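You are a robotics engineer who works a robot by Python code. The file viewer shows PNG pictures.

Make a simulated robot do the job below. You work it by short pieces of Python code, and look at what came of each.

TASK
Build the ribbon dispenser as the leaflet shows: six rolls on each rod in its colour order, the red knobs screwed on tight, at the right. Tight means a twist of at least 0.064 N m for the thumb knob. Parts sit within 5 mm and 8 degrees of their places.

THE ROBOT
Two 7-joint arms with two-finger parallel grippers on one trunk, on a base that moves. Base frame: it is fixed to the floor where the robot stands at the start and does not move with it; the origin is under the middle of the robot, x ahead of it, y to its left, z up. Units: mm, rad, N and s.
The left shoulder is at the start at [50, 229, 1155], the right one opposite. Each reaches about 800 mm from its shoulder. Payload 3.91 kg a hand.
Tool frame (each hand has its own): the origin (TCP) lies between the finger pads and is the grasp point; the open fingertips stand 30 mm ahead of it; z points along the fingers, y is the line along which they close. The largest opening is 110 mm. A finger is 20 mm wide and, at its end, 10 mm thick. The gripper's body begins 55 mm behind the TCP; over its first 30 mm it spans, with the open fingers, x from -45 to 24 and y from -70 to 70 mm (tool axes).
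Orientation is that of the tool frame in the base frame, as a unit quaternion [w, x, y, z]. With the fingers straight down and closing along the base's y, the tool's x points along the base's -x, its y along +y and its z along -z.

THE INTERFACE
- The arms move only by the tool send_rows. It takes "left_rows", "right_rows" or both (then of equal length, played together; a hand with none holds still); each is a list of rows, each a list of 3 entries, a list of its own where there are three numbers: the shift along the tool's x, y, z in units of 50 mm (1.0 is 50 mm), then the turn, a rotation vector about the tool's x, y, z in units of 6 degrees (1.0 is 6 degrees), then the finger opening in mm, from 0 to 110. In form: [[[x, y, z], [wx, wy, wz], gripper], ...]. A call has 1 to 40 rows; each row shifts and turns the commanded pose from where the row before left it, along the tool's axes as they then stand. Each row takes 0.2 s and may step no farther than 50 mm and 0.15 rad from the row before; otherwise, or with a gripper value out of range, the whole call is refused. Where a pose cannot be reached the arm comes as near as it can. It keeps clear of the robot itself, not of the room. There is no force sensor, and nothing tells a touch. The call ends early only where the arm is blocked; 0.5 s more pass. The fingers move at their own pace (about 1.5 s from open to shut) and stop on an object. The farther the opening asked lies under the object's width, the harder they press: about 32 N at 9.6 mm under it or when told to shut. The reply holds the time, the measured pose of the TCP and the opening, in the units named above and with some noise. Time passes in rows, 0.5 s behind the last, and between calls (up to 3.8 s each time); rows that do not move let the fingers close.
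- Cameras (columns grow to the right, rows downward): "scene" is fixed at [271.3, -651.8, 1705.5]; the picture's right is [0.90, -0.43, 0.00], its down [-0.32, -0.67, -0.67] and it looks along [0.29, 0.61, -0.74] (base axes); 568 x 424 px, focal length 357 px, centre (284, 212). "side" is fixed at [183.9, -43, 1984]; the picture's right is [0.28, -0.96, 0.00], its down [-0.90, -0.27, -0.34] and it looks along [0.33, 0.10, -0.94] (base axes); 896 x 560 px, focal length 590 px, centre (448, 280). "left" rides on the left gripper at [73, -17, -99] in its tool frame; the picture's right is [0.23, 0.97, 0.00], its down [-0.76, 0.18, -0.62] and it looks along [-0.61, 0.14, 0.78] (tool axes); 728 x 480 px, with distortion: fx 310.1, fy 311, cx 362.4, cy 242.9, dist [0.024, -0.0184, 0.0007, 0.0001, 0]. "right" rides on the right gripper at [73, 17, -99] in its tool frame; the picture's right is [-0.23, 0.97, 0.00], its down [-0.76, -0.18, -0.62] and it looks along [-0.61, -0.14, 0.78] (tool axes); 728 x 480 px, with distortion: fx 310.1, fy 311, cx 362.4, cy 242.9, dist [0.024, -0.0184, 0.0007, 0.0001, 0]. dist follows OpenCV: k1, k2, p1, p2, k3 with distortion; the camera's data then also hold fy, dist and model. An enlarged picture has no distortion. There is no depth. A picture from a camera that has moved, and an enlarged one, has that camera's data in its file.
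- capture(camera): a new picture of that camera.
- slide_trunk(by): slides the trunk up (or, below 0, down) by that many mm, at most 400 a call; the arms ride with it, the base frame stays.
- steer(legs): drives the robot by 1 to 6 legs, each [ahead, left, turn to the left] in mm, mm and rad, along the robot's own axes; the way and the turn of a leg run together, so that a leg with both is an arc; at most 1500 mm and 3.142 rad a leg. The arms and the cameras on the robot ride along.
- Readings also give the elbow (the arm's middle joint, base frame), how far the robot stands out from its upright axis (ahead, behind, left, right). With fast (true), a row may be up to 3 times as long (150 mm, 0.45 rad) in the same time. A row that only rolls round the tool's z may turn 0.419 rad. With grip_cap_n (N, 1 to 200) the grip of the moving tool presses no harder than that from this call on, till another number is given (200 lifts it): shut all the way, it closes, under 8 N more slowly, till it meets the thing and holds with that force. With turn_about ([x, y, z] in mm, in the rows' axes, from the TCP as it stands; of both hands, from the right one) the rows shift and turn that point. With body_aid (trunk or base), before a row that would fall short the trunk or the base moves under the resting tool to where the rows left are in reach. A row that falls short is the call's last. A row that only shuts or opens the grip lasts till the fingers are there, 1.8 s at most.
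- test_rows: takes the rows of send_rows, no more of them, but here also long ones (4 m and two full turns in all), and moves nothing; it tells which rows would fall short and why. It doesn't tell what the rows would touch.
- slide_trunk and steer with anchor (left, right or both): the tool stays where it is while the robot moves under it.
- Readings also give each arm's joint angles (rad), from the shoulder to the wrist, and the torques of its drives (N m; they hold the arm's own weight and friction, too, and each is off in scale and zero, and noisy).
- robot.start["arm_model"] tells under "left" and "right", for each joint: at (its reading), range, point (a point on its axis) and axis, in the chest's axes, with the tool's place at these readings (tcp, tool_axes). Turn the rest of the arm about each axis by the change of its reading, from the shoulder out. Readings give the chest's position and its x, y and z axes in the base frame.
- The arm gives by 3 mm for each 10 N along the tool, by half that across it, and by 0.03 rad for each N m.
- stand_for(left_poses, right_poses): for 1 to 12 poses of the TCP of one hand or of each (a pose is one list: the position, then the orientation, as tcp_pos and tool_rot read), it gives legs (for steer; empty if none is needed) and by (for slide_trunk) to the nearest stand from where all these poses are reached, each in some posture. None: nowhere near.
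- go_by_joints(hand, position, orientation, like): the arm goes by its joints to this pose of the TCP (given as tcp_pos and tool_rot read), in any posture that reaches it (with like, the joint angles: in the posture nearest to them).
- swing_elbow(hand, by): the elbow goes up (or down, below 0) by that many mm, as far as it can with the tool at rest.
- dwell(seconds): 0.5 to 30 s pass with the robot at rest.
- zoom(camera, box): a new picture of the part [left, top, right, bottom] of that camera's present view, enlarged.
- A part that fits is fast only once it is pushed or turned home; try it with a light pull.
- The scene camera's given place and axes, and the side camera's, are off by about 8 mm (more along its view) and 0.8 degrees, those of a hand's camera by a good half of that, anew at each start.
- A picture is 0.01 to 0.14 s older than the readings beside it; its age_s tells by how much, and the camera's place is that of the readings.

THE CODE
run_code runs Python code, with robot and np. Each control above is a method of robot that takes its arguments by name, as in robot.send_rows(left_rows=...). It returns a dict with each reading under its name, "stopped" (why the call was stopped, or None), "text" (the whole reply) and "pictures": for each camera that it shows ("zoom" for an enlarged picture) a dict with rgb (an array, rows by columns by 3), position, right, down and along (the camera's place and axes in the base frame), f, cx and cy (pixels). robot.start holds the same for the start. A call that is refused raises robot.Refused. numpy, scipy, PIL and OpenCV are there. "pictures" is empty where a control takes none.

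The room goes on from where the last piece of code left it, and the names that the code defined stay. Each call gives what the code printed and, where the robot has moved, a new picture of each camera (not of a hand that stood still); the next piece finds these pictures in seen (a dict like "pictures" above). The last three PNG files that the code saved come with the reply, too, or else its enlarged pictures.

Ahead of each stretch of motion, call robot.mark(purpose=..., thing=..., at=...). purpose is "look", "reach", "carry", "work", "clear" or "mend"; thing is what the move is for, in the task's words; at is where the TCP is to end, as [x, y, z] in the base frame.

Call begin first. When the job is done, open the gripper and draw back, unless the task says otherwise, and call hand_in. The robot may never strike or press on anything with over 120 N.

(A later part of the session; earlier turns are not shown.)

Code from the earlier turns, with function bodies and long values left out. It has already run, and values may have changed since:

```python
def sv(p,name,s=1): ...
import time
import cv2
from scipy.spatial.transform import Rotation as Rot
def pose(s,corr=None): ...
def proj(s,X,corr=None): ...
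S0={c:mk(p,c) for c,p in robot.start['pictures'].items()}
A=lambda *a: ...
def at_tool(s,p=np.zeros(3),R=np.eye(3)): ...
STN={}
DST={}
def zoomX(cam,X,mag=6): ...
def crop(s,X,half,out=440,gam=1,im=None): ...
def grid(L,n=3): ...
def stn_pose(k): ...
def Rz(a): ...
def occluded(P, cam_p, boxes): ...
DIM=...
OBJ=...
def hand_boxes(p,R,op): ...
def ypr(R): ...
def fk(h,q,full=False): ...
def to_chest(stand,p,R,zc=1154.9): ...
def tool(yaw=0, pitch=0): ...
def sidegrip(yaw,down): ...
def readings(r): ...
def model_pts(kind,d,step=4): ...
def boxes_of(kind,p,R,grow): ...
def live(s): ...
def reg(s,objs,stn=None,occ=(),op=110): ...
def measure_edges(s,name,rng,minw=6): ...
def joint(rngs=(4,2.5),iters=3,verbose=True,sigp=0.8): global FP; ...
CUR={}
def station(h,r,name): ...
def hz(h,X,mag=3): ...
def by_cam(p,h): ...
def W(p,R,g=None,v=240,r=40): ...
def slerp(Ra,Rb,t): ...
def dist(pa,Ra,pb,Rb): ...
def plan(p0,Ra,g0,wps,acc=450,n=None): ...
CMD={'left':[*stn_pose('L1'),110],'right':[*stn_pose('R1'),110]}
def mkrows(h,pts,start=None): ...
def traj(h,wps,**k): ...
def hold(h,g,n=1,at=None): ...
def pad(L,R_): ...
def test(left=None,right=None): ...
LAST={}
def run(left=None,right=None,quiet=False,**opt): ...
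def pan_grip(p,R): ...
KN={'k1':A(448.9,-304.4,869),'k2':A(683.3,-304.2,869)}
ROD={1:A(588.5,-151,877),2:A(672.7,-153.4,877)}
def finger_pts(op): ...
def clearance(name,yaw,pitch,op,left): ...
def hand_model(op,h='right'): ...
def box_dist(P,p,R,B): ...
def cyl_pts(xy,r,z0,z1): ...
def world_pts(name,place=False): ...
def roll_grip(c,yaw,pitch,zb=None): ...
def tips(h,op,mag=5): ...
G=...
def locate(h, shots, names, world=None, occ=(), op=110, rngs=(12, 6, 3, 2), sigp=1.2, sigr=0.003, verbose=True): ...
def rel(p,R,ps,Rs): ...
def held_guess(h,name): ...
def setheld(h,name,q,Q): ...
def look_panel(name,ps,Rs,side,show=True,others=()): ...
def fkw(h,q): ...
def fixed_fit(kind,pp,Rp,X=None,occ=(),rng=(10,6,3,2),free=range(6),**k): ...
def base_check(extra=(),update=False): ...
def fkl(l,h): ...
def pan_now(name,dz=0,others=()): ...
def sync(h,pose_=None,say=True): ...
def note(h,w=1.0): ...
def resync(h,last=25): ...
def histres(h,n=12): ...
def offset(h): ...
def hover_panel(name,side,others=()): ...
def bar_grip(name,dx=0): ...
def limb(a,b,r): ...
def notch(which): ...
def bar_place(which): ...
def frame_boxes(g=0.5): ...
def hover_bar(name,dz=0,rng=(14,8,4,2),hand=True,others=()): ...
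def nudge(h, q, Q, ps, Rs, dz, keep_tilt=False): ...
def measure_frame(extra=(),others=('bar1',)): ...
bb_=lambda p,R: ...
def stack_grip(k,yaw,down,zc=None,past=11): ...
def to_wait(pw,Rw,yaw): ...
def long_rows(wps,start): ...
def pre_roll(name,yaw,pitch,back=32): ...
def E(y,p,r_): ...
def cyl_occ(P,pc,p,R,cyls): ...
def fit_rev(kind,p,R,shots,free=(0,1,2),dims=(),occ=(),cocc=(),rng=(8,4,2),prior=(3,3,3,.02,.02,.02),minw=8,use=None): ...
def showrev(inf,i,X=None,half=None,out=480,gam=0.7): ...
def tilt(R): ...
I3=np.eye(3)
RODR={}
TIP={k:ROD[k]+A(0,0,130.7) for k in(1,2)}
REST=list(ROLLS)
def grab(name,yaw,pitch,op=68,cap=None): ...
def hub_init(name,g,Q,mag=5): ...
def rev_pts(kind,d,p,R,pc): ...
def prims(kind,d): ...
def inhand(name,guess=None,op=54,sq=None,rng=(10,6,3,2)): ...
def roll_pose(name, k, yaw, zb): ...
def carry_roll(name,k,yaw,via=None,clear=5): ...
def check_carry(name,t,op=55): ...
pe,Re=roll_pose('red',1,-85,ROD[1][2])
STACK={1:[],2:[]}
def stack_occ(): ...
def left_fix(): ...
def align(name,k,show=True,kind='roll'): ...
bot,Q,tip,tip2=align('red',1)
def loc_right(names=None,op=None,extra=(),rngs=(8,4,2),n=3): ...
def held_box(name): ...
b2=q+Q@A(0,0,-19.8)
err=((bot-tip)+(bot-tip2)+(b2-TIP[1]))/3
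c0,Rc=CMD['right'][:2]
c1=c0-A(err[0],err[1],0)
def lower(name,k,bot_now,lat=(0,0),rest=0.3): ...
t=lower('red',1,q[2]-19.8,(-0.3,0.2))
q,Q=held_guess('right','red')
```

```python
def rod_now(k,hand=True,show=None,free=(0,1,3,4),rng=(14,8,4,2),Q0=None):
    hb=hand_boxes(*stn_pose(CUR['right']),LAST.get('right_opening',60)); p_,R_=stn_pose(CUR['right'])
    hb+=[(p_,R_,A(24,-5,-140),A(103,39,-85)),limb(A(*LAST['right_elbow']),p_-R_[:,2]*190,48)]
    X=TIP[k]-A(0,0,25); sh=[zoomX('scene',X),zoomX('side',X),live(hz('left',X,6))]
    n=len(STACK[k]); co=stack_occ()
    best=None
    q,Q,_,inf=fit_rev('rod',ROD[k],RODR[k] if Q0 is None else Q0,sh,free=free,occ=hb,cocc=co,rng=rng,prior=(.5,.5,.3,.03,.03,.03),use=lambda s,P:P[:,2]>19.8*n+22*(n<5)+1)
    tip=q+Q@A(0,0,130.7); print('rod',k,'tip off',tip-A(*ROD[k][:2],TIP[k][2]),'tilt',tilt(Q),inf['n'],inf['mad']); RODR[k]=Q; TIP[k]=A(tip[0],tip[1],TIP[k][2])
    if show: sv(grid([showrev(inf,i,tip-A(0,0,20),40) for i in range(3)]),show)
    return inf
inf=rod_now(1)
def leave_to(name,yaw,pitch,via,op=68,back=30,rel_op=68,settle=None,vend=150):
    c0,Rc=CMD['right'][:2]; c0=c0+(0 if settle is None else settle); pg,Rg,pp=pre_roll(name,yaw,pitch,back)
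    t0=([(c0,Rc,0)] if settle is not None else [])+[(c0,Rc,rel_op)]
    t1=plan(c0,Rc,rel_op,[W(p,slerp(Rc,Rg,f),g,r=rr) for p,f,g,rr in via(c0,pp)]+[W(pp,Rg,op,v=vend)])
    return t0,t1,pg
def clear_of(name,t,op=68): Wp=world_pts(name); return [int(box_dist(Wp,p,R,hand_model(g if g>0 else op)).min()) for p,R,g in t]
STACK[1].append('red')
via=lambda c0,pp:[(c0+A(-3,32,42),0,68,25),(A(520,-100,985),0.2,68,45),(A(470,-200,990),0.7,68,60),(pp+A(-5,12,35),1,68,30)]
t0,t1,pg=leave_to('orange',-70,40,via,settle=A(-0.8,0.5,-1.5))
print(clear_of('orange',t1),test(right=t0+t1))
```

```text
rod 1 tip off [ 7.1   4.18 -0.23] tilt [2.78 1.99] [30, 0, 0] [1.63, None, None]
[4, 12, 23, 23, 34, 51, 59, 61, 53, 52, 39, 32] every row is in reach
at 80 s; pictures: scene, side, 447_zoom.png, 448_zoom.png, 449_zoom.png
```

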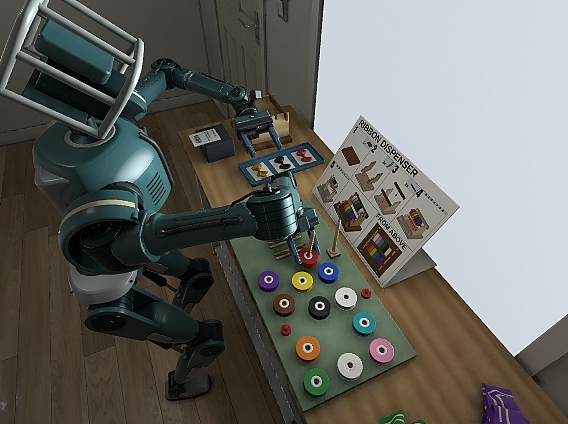

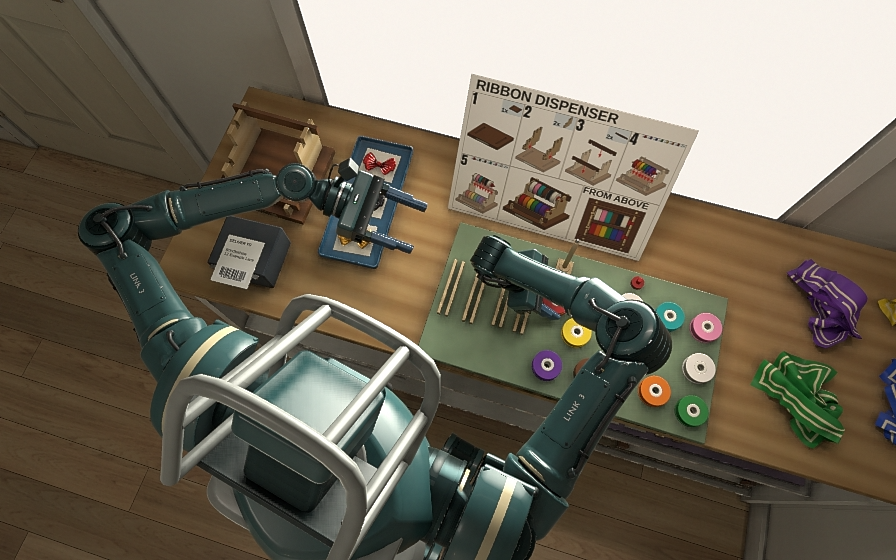

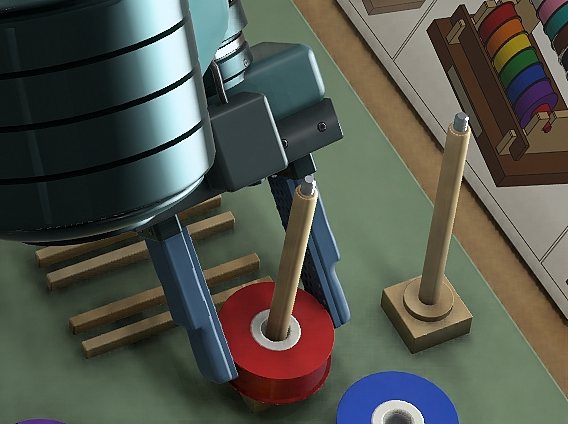

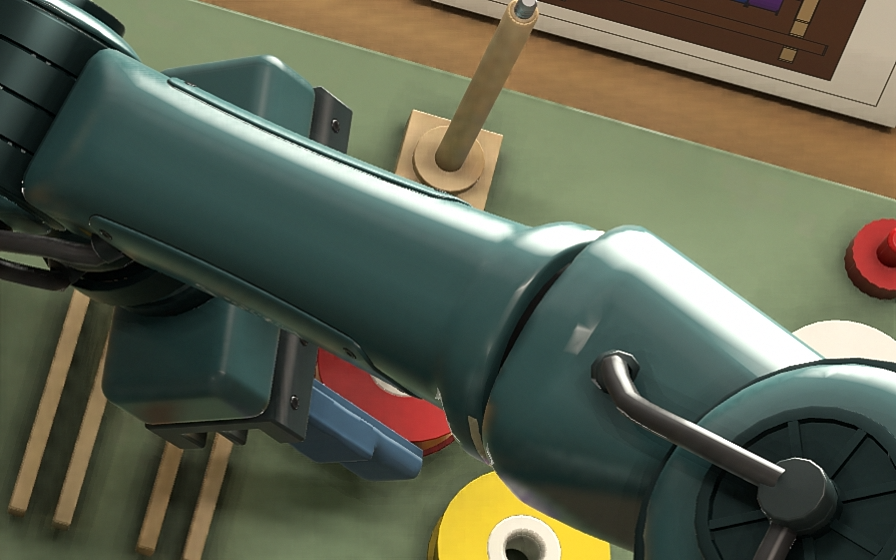

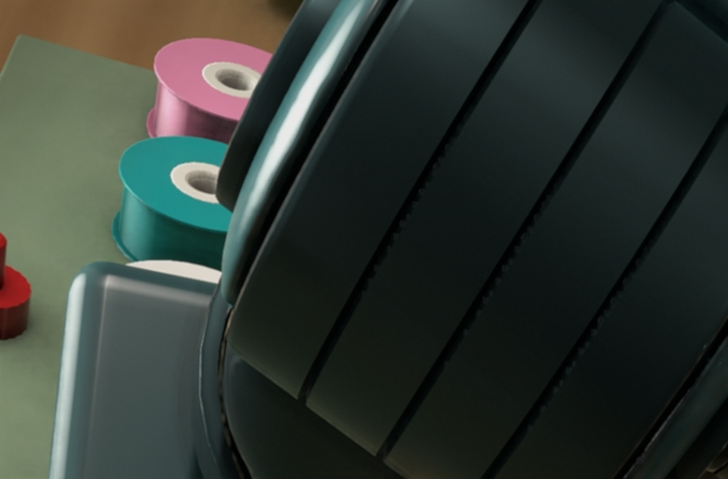

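```python
robot.mark(purpose='clear',thing='red roll',at=(CMD['right'][0]+A(-3,32,42)).round(1).tolist())
r=run(right=t0,quiet=True)
robot.mark(purpose='reach',thing='orange roll',at=pg.round(1).tolist())
r=run(right=t1)
def arrive():
    DST[CUR['right']]=np.r_[(CMD['right'][0]-STN[CUR['right']][0])*0.4,0,0,0]
    loc_right(rngs=(22,12,6,3,2)); note('right'); print('offset',offset('right'))
arrive()
RODR[1]=I3; left_fix(); inf=rod_now(1,show='a.png')
X=ROD[1]+A(0,0,19.8); DIM['roll']['sq']=0
sh=[zoomX('scene',X),zoomX('side',X),live(hz('left',X,6))]
q,Q,d,inf=fit_rev('roll',X,I3,sh,free=range(5),dims=['sq'],cocc=[(ROD[1],RODR[1],[(0,131,5.5)])]); print('red',q-X,tilt(Q),d['sq'],inf['n'],inf['mad']); sv(grid([showrev(inf,i) for i in range(3)]),'b.png')
```

```text
R38 t 83.7 pos [ 471.6 -358.7  920.2] err [ 2.49 -1.9  -0.06] rot err [-0.21  0.09 -0.38] open 67.8 q [1.841, 1.302, -2.204, 2.238, -2.37, 1.585, -1.021] tau [7.1, -1.94, 4.29, 0.55, -0.63, 0.25, 0.01] chest z 1152.4
R38 d [-0.16  2.47  0.66] [-0.    0.13  0.04] n 287 mad 0.21 tcp [ 471.44 -356.23  920.86]
offset [2.33 0.57 0.6 ]
rod 1 tip off [-0.13 -0.14 -0.  ] tilt [-0.06 -0.06] [67, 69, 59] [0.17, 0.29, 0.42]
red [ 0.31 -0.67  0.43] [ 0.26 -0.02] 0.03201280239712895 [90, 88, 87] [0.18, 0.18, 0.19]
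at 84 s; pictures: scene, right, side, a.png, b.png
```

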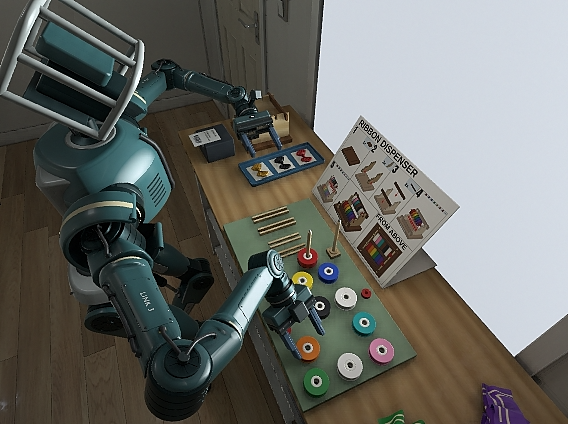

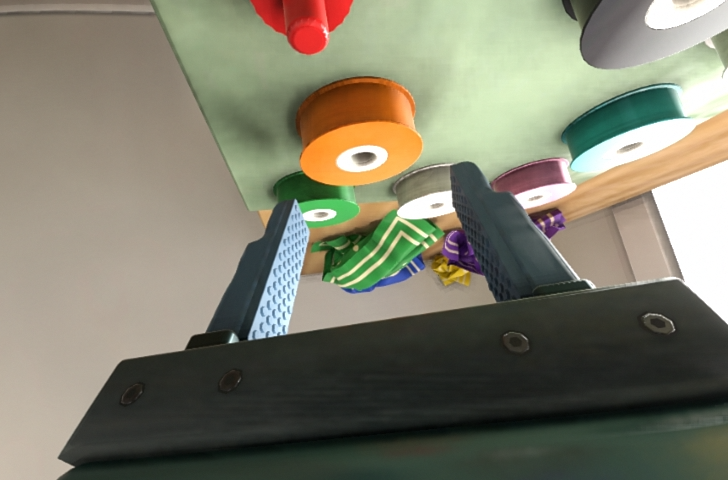

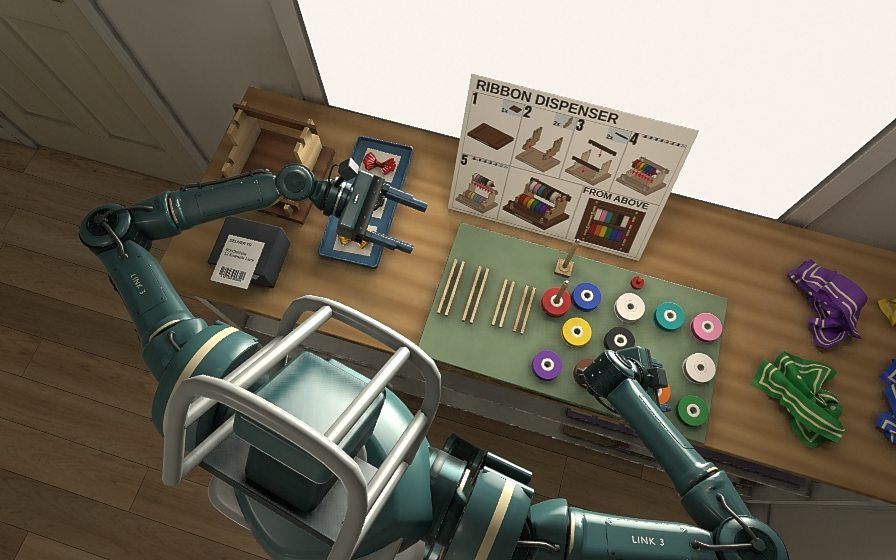

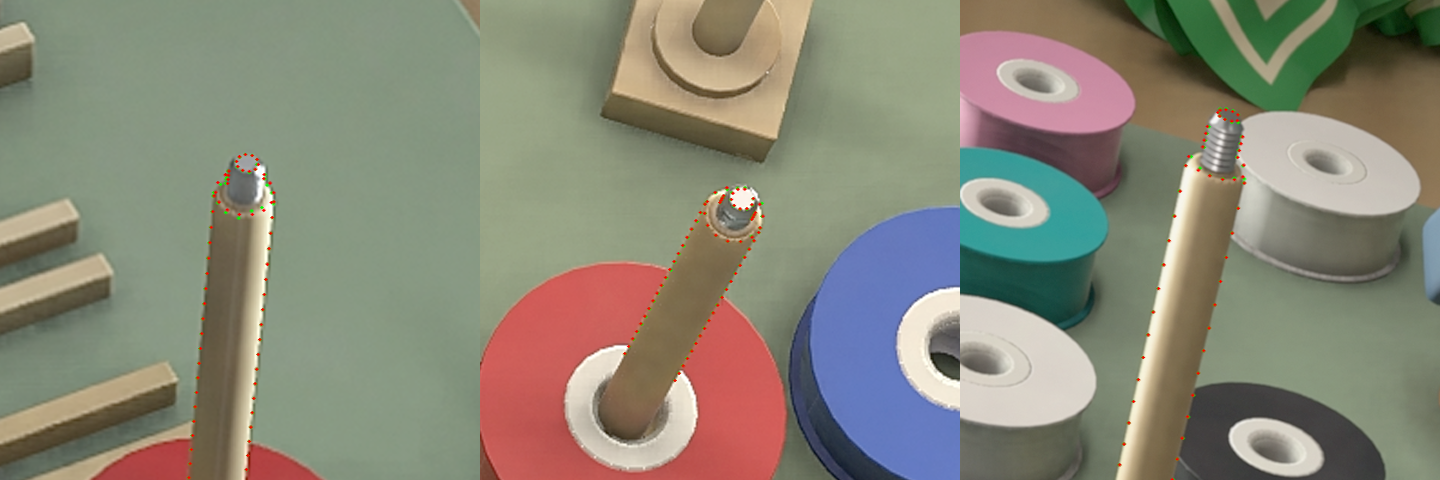

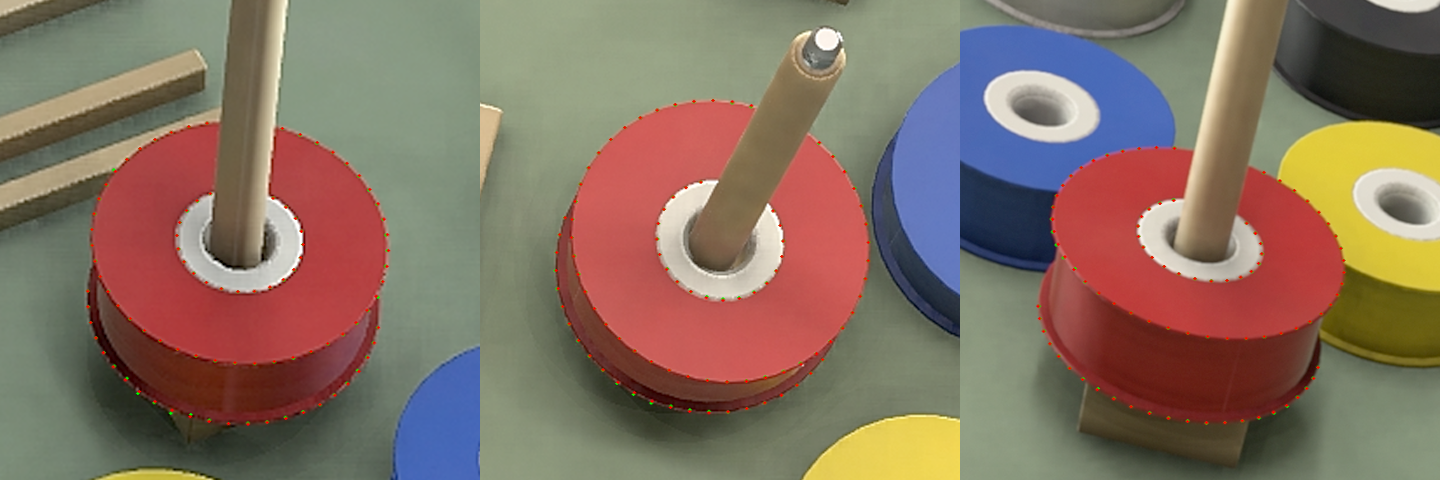

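```python
def pick(name,yaw,pitch):
    r=grab(name,yaw,pitch,cap=8); op=r['right_opening']; assert 49<op<56,op
    pg,Rg=roll_grip(OBJ[name][1],yaw,pitch); REST.remove(name)
    inf=inhand(name,(Rg.T@(OBJ[name][1]-pg),Rg.T@Rz(yaw)),op=op,rng=(16,10,6,3,2)); assert max(inf['mad'])<0.4
    return inf
def to_rod(name,k,yaw,via=None,minc=3):
    t,pt,Rt=carry_roll(name,k,yaw,via); c=check_carry(name,t); pe,Re=roll_pose(name,k,yaw,ROD[k][2]+20.1*len(STACK[k]))
    tx=robot.test_rows(right_rows=mkrows('right',t[::2]+[t[-1],(pe,Re,0)]))['text']; print(c,tx,'end clear',box_dist(world_pts(name,True),pe,Re,hand_model(68)).min())
    assert min(c)>=minc and 'every' in tx
    robot.mark(purpose='carry',thing=name.rstrip('12')+' roll',at=pe.round(1).tolist())
    run(right=t); left_fix(); return measure(name,k)
def measure(name,k):
    bot,Q,tip,tip2=align(name,k); es=[bot-tip,bot-tip2]
    if loc_right(extra=held_box(name)) is not None:
        q,Q=held_guess('right',name); es.append(q+Q@A(0,0,-19.8)-TIP[k]); print('by standing rolls',es[-1],tilt(Q))
    note('right'); es=np.array(es); ERR[:]=es.mean(0); print('err',ERR,'spread',np.ptp(es,axis=0)); return es
ERR=np.zeros(3)
pick('orange',-70,40); es=to_rod('orange',1,-70)
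```

```text
offset [2.33 0.57 0.6 ]
R39 t 86.1 pos [ 467.5 -356.8  890.4] err [0.72 0.58 0.74] rot err [-0.16  0.05 -0.26] open 53.8 q [1.763, 1.272, -2.232, 2.211, -2.435, 1.536, -0.953] tau [7.4, -2.06, 4.7, 0.85, -0.54, 0.29, 0.01] chest z 1152.5
in hand orange [-4.22  0.08 19.18] d [-0.34  0.08  1.06] axis dev [ 0.15 -0.27] sq 2.2 [82, 73] [0.13, 0.11]
[17, 20, 44, 76, 89, 78, 66, 31, 18, 11, 4] every row is in reach end clear 11.98390764500914
R40 t 88.8 pos [ 582.4 -136.8 1044.2] err [-1.28  0.07  0.09] rot err [ 0.07 -0.15 -0.26] open 53.2 q [2.063, 0.424, -2.028, 1.888, -1.672, 1.749, -0.731] tau [12.85, 0.38, 4.73, -1.6, -0.53, 0.37, -0.05] chest z 1154.6
in hand orange [-4.27  0.03 19.3 ] d [-0.05 -0.05  0.12] axis dev [-0.02 -0.03] sq 2.2 [85, 73] [0.12, 0.09]
outside cams: roll-tip [-1.76 -0.01  5.68] tilt [-0.03  0.08] [74, 0, 66] [0.27, None, 0.15] | tip moved [ 0.12 -0.05 -0.  ] [36, 0, 27]
hand cam:     roll-tip [-1.64 -0.37  5.68] [18, 39] [0.09, 0.15]
R40 d [-0.22  0.31  0.91] [-0.01  0.16 -0.11] n 210 mad 0.26 tcp [ 582.18 -136.49 1045.11]
by standing rolls [-1.59  0.26  5.92] [-0.03 -0.04]
err [-1.67 -0.04  5.76] spread [0.17 0.63 0.24]
at 89 s; pictures: scene, right, side, a.png
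```

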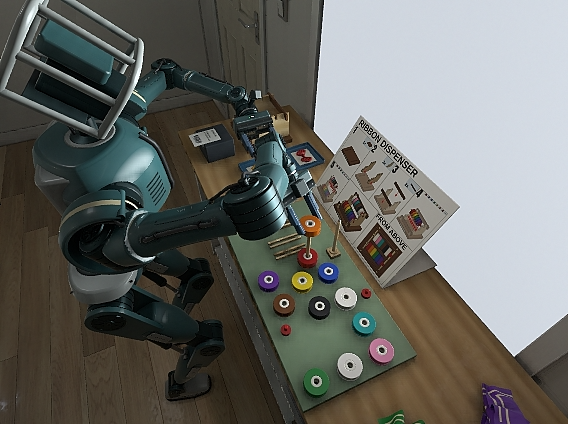

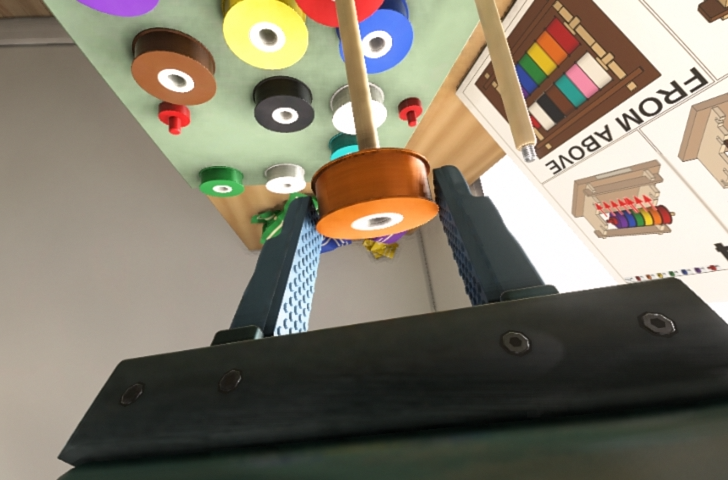

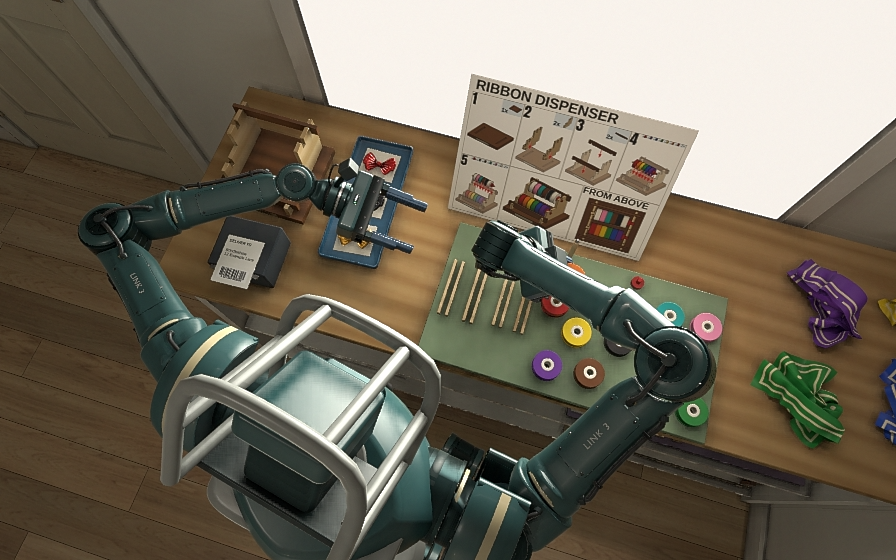

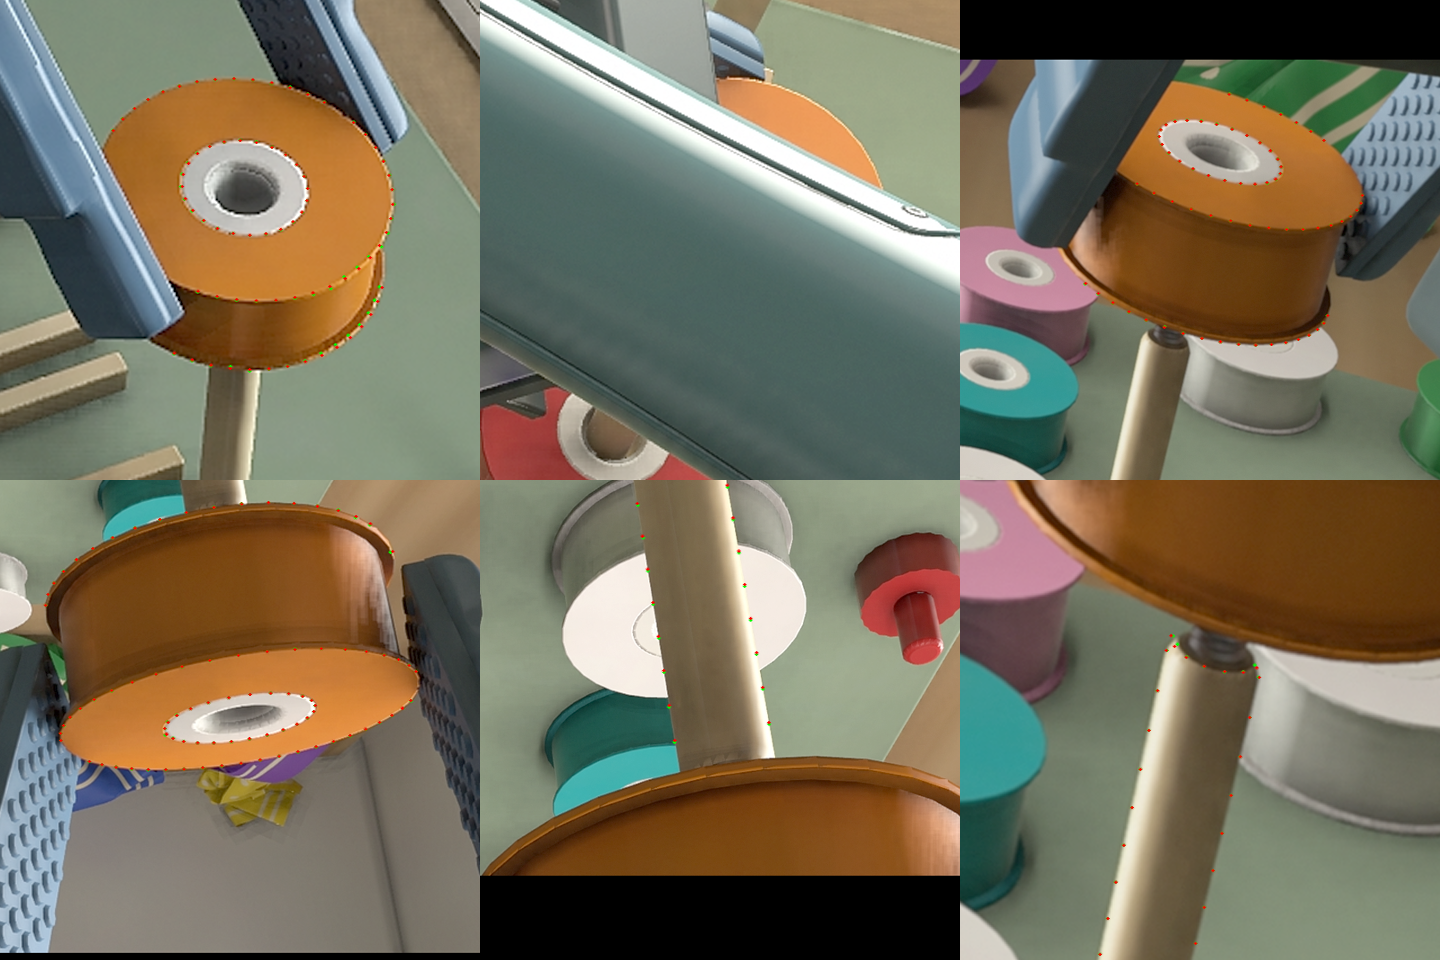

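```python
def thread(name,k,drift=A(0.006,-0.004,0.018)):
    c0,Rc=CMD['right'][:2]; zb=ROD[k][2]+20.1*len(STACK[k]); D=TIP[k][2]+ERR[2]-zb
    c1=c0-A(ERR[0],ERR[1],0); cend=c1+A(*(ROD[k]-TIP[k])[:2],0)-A(0,0,D)-drift*D
    wps=[W(c1-A(0,0,min(3,ERR[2]-1)),Rc,v=25,r=1.5),W(c1-A(0,0,ERR[2]+12),Rc,v=45,r=2)]
    if D-ERR[2]-12>22: wps+=[W(cend+A(0,0,8),Rc,v=150,r=3)]
    r=run(right=traj('right',wps+[W(cend,Rc,v=55)]))
    g_old=G[name][0].copy(); inf0=inhand(name,op=r['right_opening'])
    DST[CUR['right']]=np.r_[(CMD['right'][0]-STN[CUR['right']][0])*0.3,0,0,0]
    p_,R_=stn_pose(CUR['right']); q0,Q0=held_guess('right',name); hb=hand_boxes(p_,R_,r['right_opening'])+[(p_,R_,A(24,-5,-140),A(103,39,-85)),limb(A(*LAST['right_elbow']),p_-R_[:,2]*190,45)]
    sh=[zoomX('scene',q0),zoomX('side',q0),live(hz('left',q0,6))]
    q,Q,_,inf=fit_rev('roll',A(*ROD[k][:2],zb+20.1),I3@Rz(ypr(Q0)[0]),sh,free=range(5),occ=hb,cocc=[(ROD[k],I3,[(0,131,6)])],rng=(12,6,3,2),prior=(3,3,3,.01,.01,.01))
    print('roll over its place',q-A(*ROD[k][:2],zb+20.1),tilt(Q),inf['n'],inf['mad']); sv(grid([showrev(inf,i,q+A(0,0,15),65) for i in range(3)]),'b.png')
    STACK[k].append(name); return q
q=thread('orange',1)
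via=lambda c0,pp:[(c0+A(-10,28,45),0,68,25),(A(540,-130,1010),0.35,68,40),(A(520,-200,1005),0.95,68,40),(pp+A(-6,-6,35),1,68,20)]
t0,t1,pg=leave_to('yellow',-140,-28,via)
print(clear_of('yellow',t1+[(pg,t1[-1][1],68)]),test(right=t0+t1+[(pg,t1[-1][1],68)]))
```

```text
R41 t 90.6 pos [ 583.7 -135.7  927.2] err [-1.08  0.53  1.55] rot err [-0.09 -0.25  0.02] open 53.3 q [1.841, 0.354, -2.164, 1.855, -1.866, 1.609, -0.578] tau [10.23, -0.84, 3.93, -0.93, -0.14, -0.15, -0.03] chest z 1155.1
in hand orange [-6.88 -0.38 23.21] d [-2.61 -0.41  3.91] axis dev [-0.44 -0.02] sq 0.3 [76, 64] [0.16, 0.1]
roll over its place [-0.05  0.24  0.13] [0.38 0.28] [61, 0, 8] [0.45, None, 0.56]
[4, 13, 27, 16, 6, 0, -1, 0, 6, 18, 29, 40, 51, 64, 39, 27, 24, 10] every row is in reach
at 91 s; pictures: scene, right, side, b.png
```

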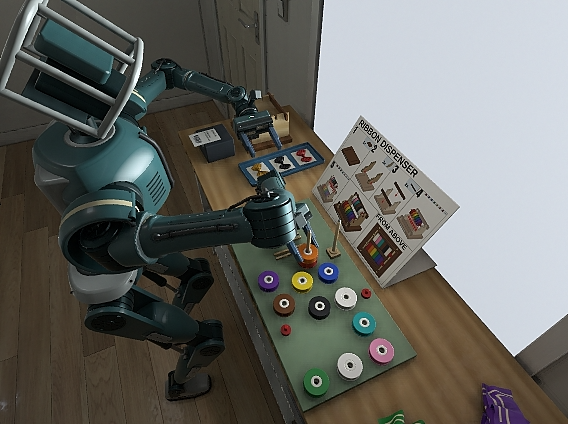

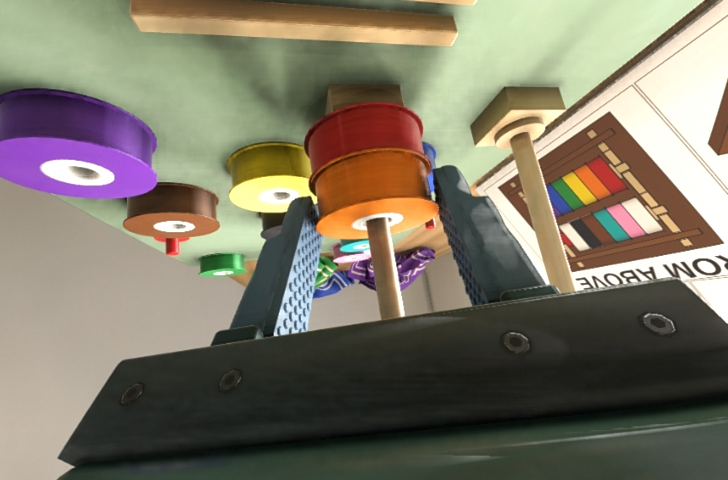

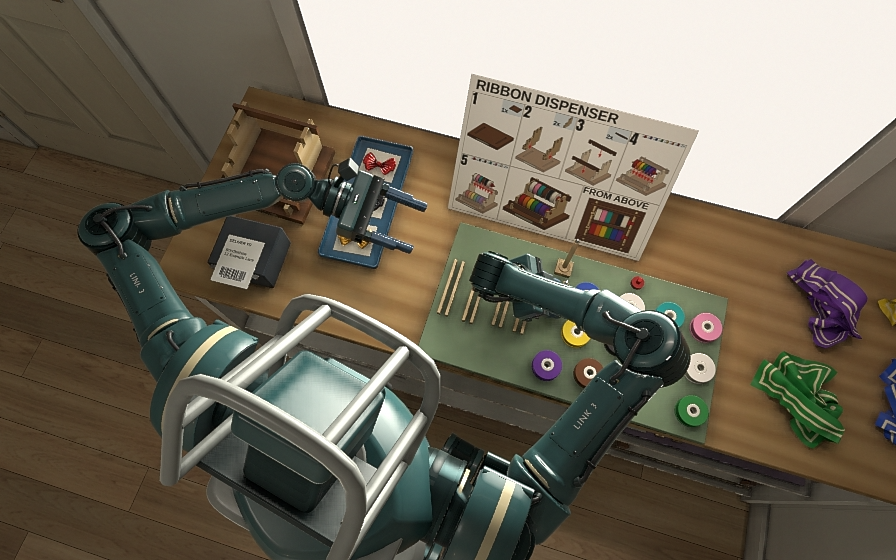

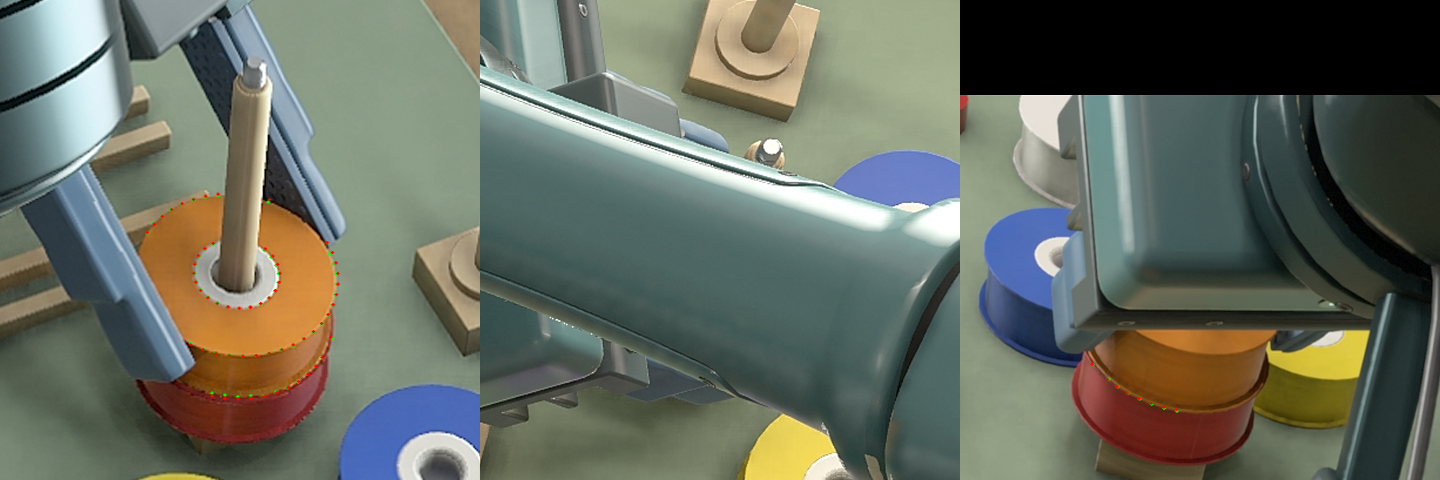

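```python
from scipy.optimize import minimize
def find_via(c0,Rc,pp,Rg,Wp,op,first,last,x0=None,held=None,want=16,seed=0):
    # two free via points between a fixed first and last stretch
    a,b=c0+first,pp+last; B=hand_model(op); lo=np.array([l for l,h_ in B]); hi=np.array([h_ for l,h_ in B])
    if held is not None: pass
    Wp=Wp[np.linalg.norm(Wp[:,:2]-((a+b)/2)[:2],axis=1)<np.linalg.norm((a-b)[:2])/2+200][::3]
    ang=np.linalg.norm(Rot.from_matrix(Rc.T@Rg).as_rotvec())*335; rv=Rot.from_matrix(Rc.T@Rg).as_rotvec()
    def nodes(x): return [(a,0.),(x[0:3],np.clip(x[3]/100,0,1)),(x[4:7],np.clip(x[7]/100,0,1)),(b,1.)]
    def cost(x):
        N=nodes(x); c=0
        for (p,f),(q,g) in zip(N[:-1],N[1:]):
            c+=np.hypot(np.linalg.norm(q-p),abs(g-f)*ang*0.8)
            for t in (0.2,0.4,0.6,0.8,1.0):
                R=Rc@cv2.Rodrigues(rv*(f+(g-f)*t))[0]; Q=(Wp-(p+(q-p)*t))@R; Q=Q[(np.abs(Q[:,1])<110)&(Q[:,2]<70)&(Q[:,0]>-90)&(Q[:,0]<140)]
                if len(Q):
                    d=np.maximum(lo[:,None]-Q,Q-hi[:,None]); m=(np.linalg.norm(np.maximum(d,0),axis=2)+np.minimum(d.max(2),0)).min(); c+=1.5*max(0,want+5-m)**2
        return c
    best=None
    for up in ((40,90) if x0 is None else (None,)):
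        xi=np.r_[a+(b-a)*0.3+A(-up/2,0,up),30,a+(b-a)*0.7+A(-up/2,0,up),75] if x0 is None else np.array(x0,float)
        o=minimize(cost,xi,method='Powell',options=dict(maxfev=700,xtol=1,ftol=1e-3))
        if best is None or o.fun<best.fun: best=o
    return nodes(best.x)
def auto_via(name,yaw,pitch,first,last=A(0,0,28),op=68,back=30,**k):
    c0,Rc=CMD['right'][:2]; pg,Rg,pp=pre_roll(name,yaw,pitch,back); N=find_via(c0,Rc,pp,Rg,world_pts(name),68,first,last,**k)
    print([(p.round(0).tolist(),round(float(f),2)) for p,f in N]); return lambda c0,pp:[(p,f,op,rr) for (p,f),rr in zip(N,(22,35,35,20))]
t_=time.time()
via=auto_via('yellow',-140,-28,A(-8,22,42))
t0,t1,pg=leave_to('yellow',-140,-28,via,settle=A(0,0,1))
print(clear_of('yellow',t1+[(pg,t1[-1][1],68)]),test(right=t0+t1+[(pg,t1[-1][1],68)]),time.time()-t_)
```

```text
[([577.0, -114.0, 968.0], 0.0), ([501.0, -107.0, 968.0], 0.29), ([510.0, -138.0, 989.0], 0.5), ([539.0, -211.0, 950.0], 1.0)]
[5, 14, 21, 20, 29, 37, 32, 26, 20, 23, 32, 31, 35, 33, 28, 24, 10] every row is in reach 5.458500385284424
at 91 s; pictures: scene, side
```

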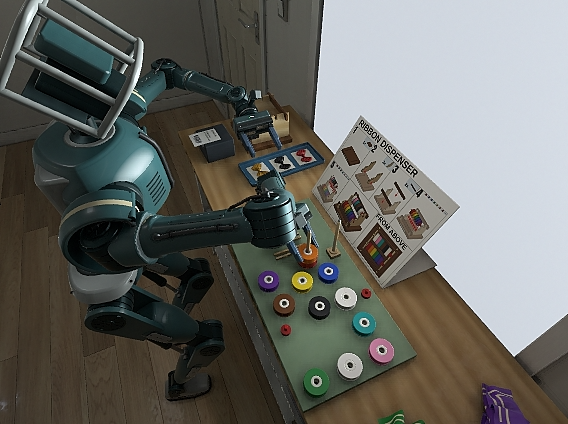

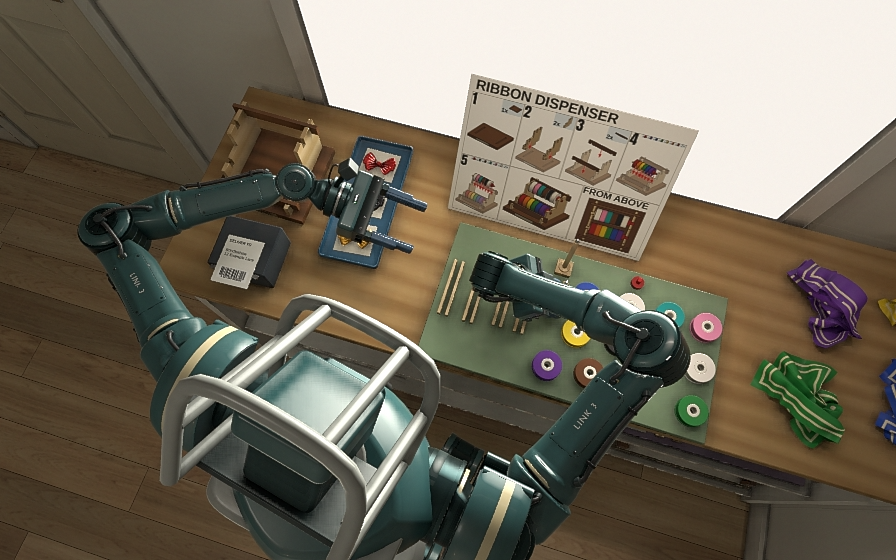

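```python
def go_next(prev,name,t0,t1,pg,k=1):
    robot.mark(purpose='clear',thing=prev.rstrip('12')+' roll',at=t1[min(2,len(t1)-1)][0].round(1).tolist())
    run(right=t0,quiet=True)
    robot.mark(purpose='reach',thing='red knob' if name in KN else name.rstrip('12')+' roll',at=pg.round(1).tolist())
    run(right=t1); arrive(); left_fix(); RODR[k]=I3; rod_now(k,show='c.png')
go_next('orange','yellow',t0,t1,pg)
```

```text
R43 t 94.9 pos [ 539.5 -210.   918.4] err [ 0.82  1.45 -3.63] rot err [-0.27 -0.17 -0.07] open 68.2 q [1.702, 1.285, -1.946, 2.084, -1.637, 0.85, -0.063] tau [8.59, -0.51, 5.65, 0.28, -0.07, -0.38, -0.09] chest z 1152.1
R43 d [-1.1  -0.21  2.28] [-0.    0.11  0.07] n 173 mad 0.25 tcp [ 538.4  -210.21  920.68]
offset [-0.28  1.23 -1.35]
rod 1 tip off [-0.18 -0.09 -0.  ] tilt [-0.06 -0.07] [0, 59, 46] [None, 0.18, 0.11]
at 95 s; pictures: scene, right, side, c.png
```

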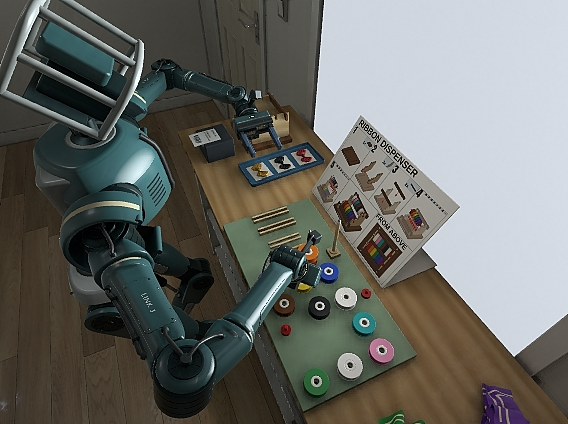

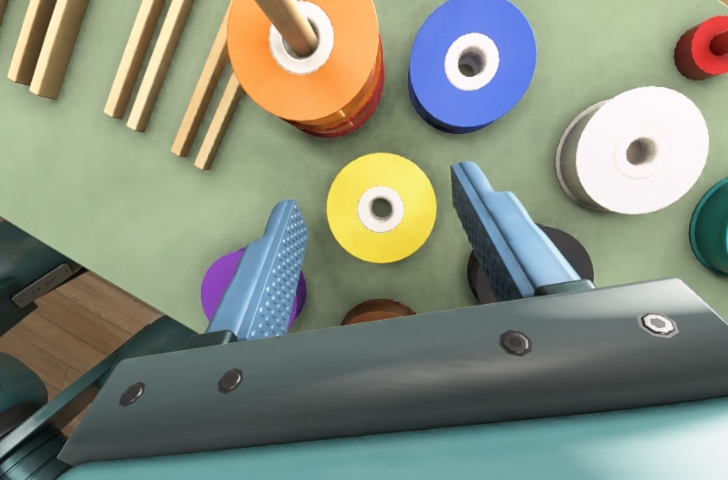

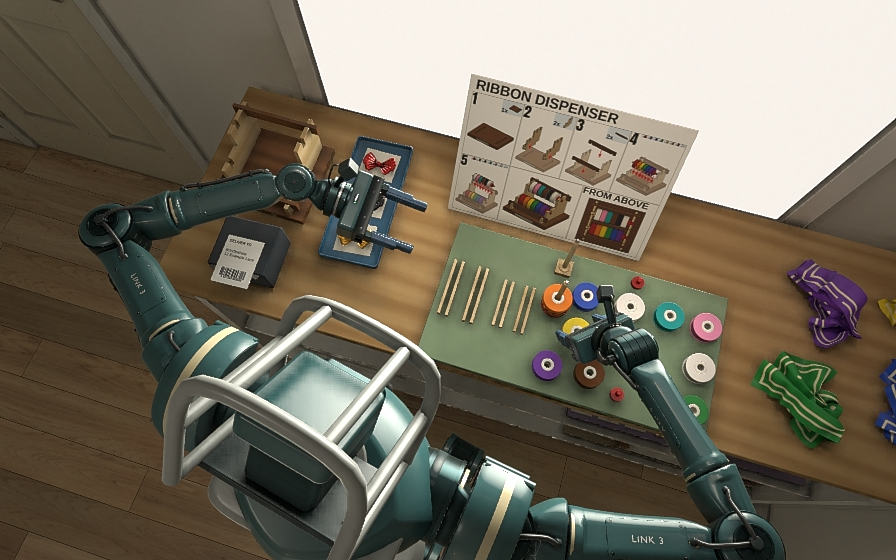

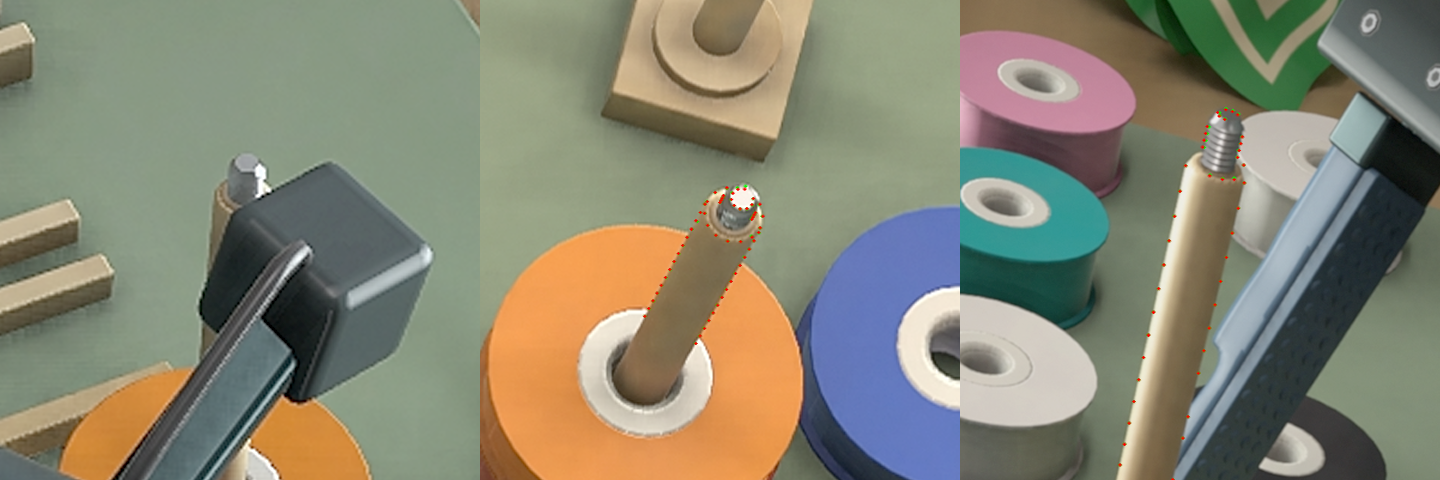

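```python
inf=pick('yellow',-140,-28)
c0,Rc=CMD['right'][:2]
es=to_rod('yellow',1,-140,via=[W(c0+A(-3,-4,160),Rc,r=30)])
```

```text
offset [-0.28  1.23 -1.35]
R44 t 97.2 pos [ 536.9 -213.3  893.6] err [-2.06 -0.62  0.21] rot err [-0.07 -0.13  0.12] open 53.5 q [1.649, 1.271, -1.986, 2.056, -1.681, 0.77, -0.068] tau [8.6, -0.23, 5.99, 0.74, 0.03, -0.37, -0.07] chest z 1155.3
in hand yellow [ 2.54  0.01 18.42] d [0.43 0.01 2.39] axis dev [ 0.53 -0.51] sq 1.5 [66, 43] [0.12, 0.11]
[12, 12, 19, 38, 29, 15, 12, 4] every row is in reach end clear 10.707567131235539
R45 t 99.2 pos [ 579.4 -159.4 1046.3] err [-1.43 -0.92 -1.03] rot err [-0.17 -0.11  0.15] open 52.9 q [1.916, 1.077, -1.784, 1.995, -1.403, 1.108, 0.054] tau [9.84, -2.83, 6.02, -1.26, -0.16, -0.52, 0.0] chest z 1155.2
in hand yellow [ 2.5  -0.   18.48] d [-0.04 -0.01  0.06] axis dev [ 0.35 -0.08] sq 1.7 [62, 38] [0.14, 0.14]
outside cams: roll-tip [-1.92 -0.87  4.62] tilt [0.24 0.05] [0, 24, 70] [None, 0.17, 0.31] | tip moved [ 0.11 -0.13 -0.  ] [23, 0, 28]
hand cam:     roll-tip [-1.92 -0.87  4.62] [0, 0] [None, None]
R45 d [-0.28 -0.02 -0.56] [-0.01  0.03 -0.01] n 40 mad 0.20 tcp [ 579.12 -159.42 1045.74]
by standing rolls [-1.58 -0.96  3.33] [-0.39  0.01]
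err [-1.81 -0.9   4.19] spread [0.34 0.09 1.29]
at 99 s; pictures: scene, right, side, a.png
```

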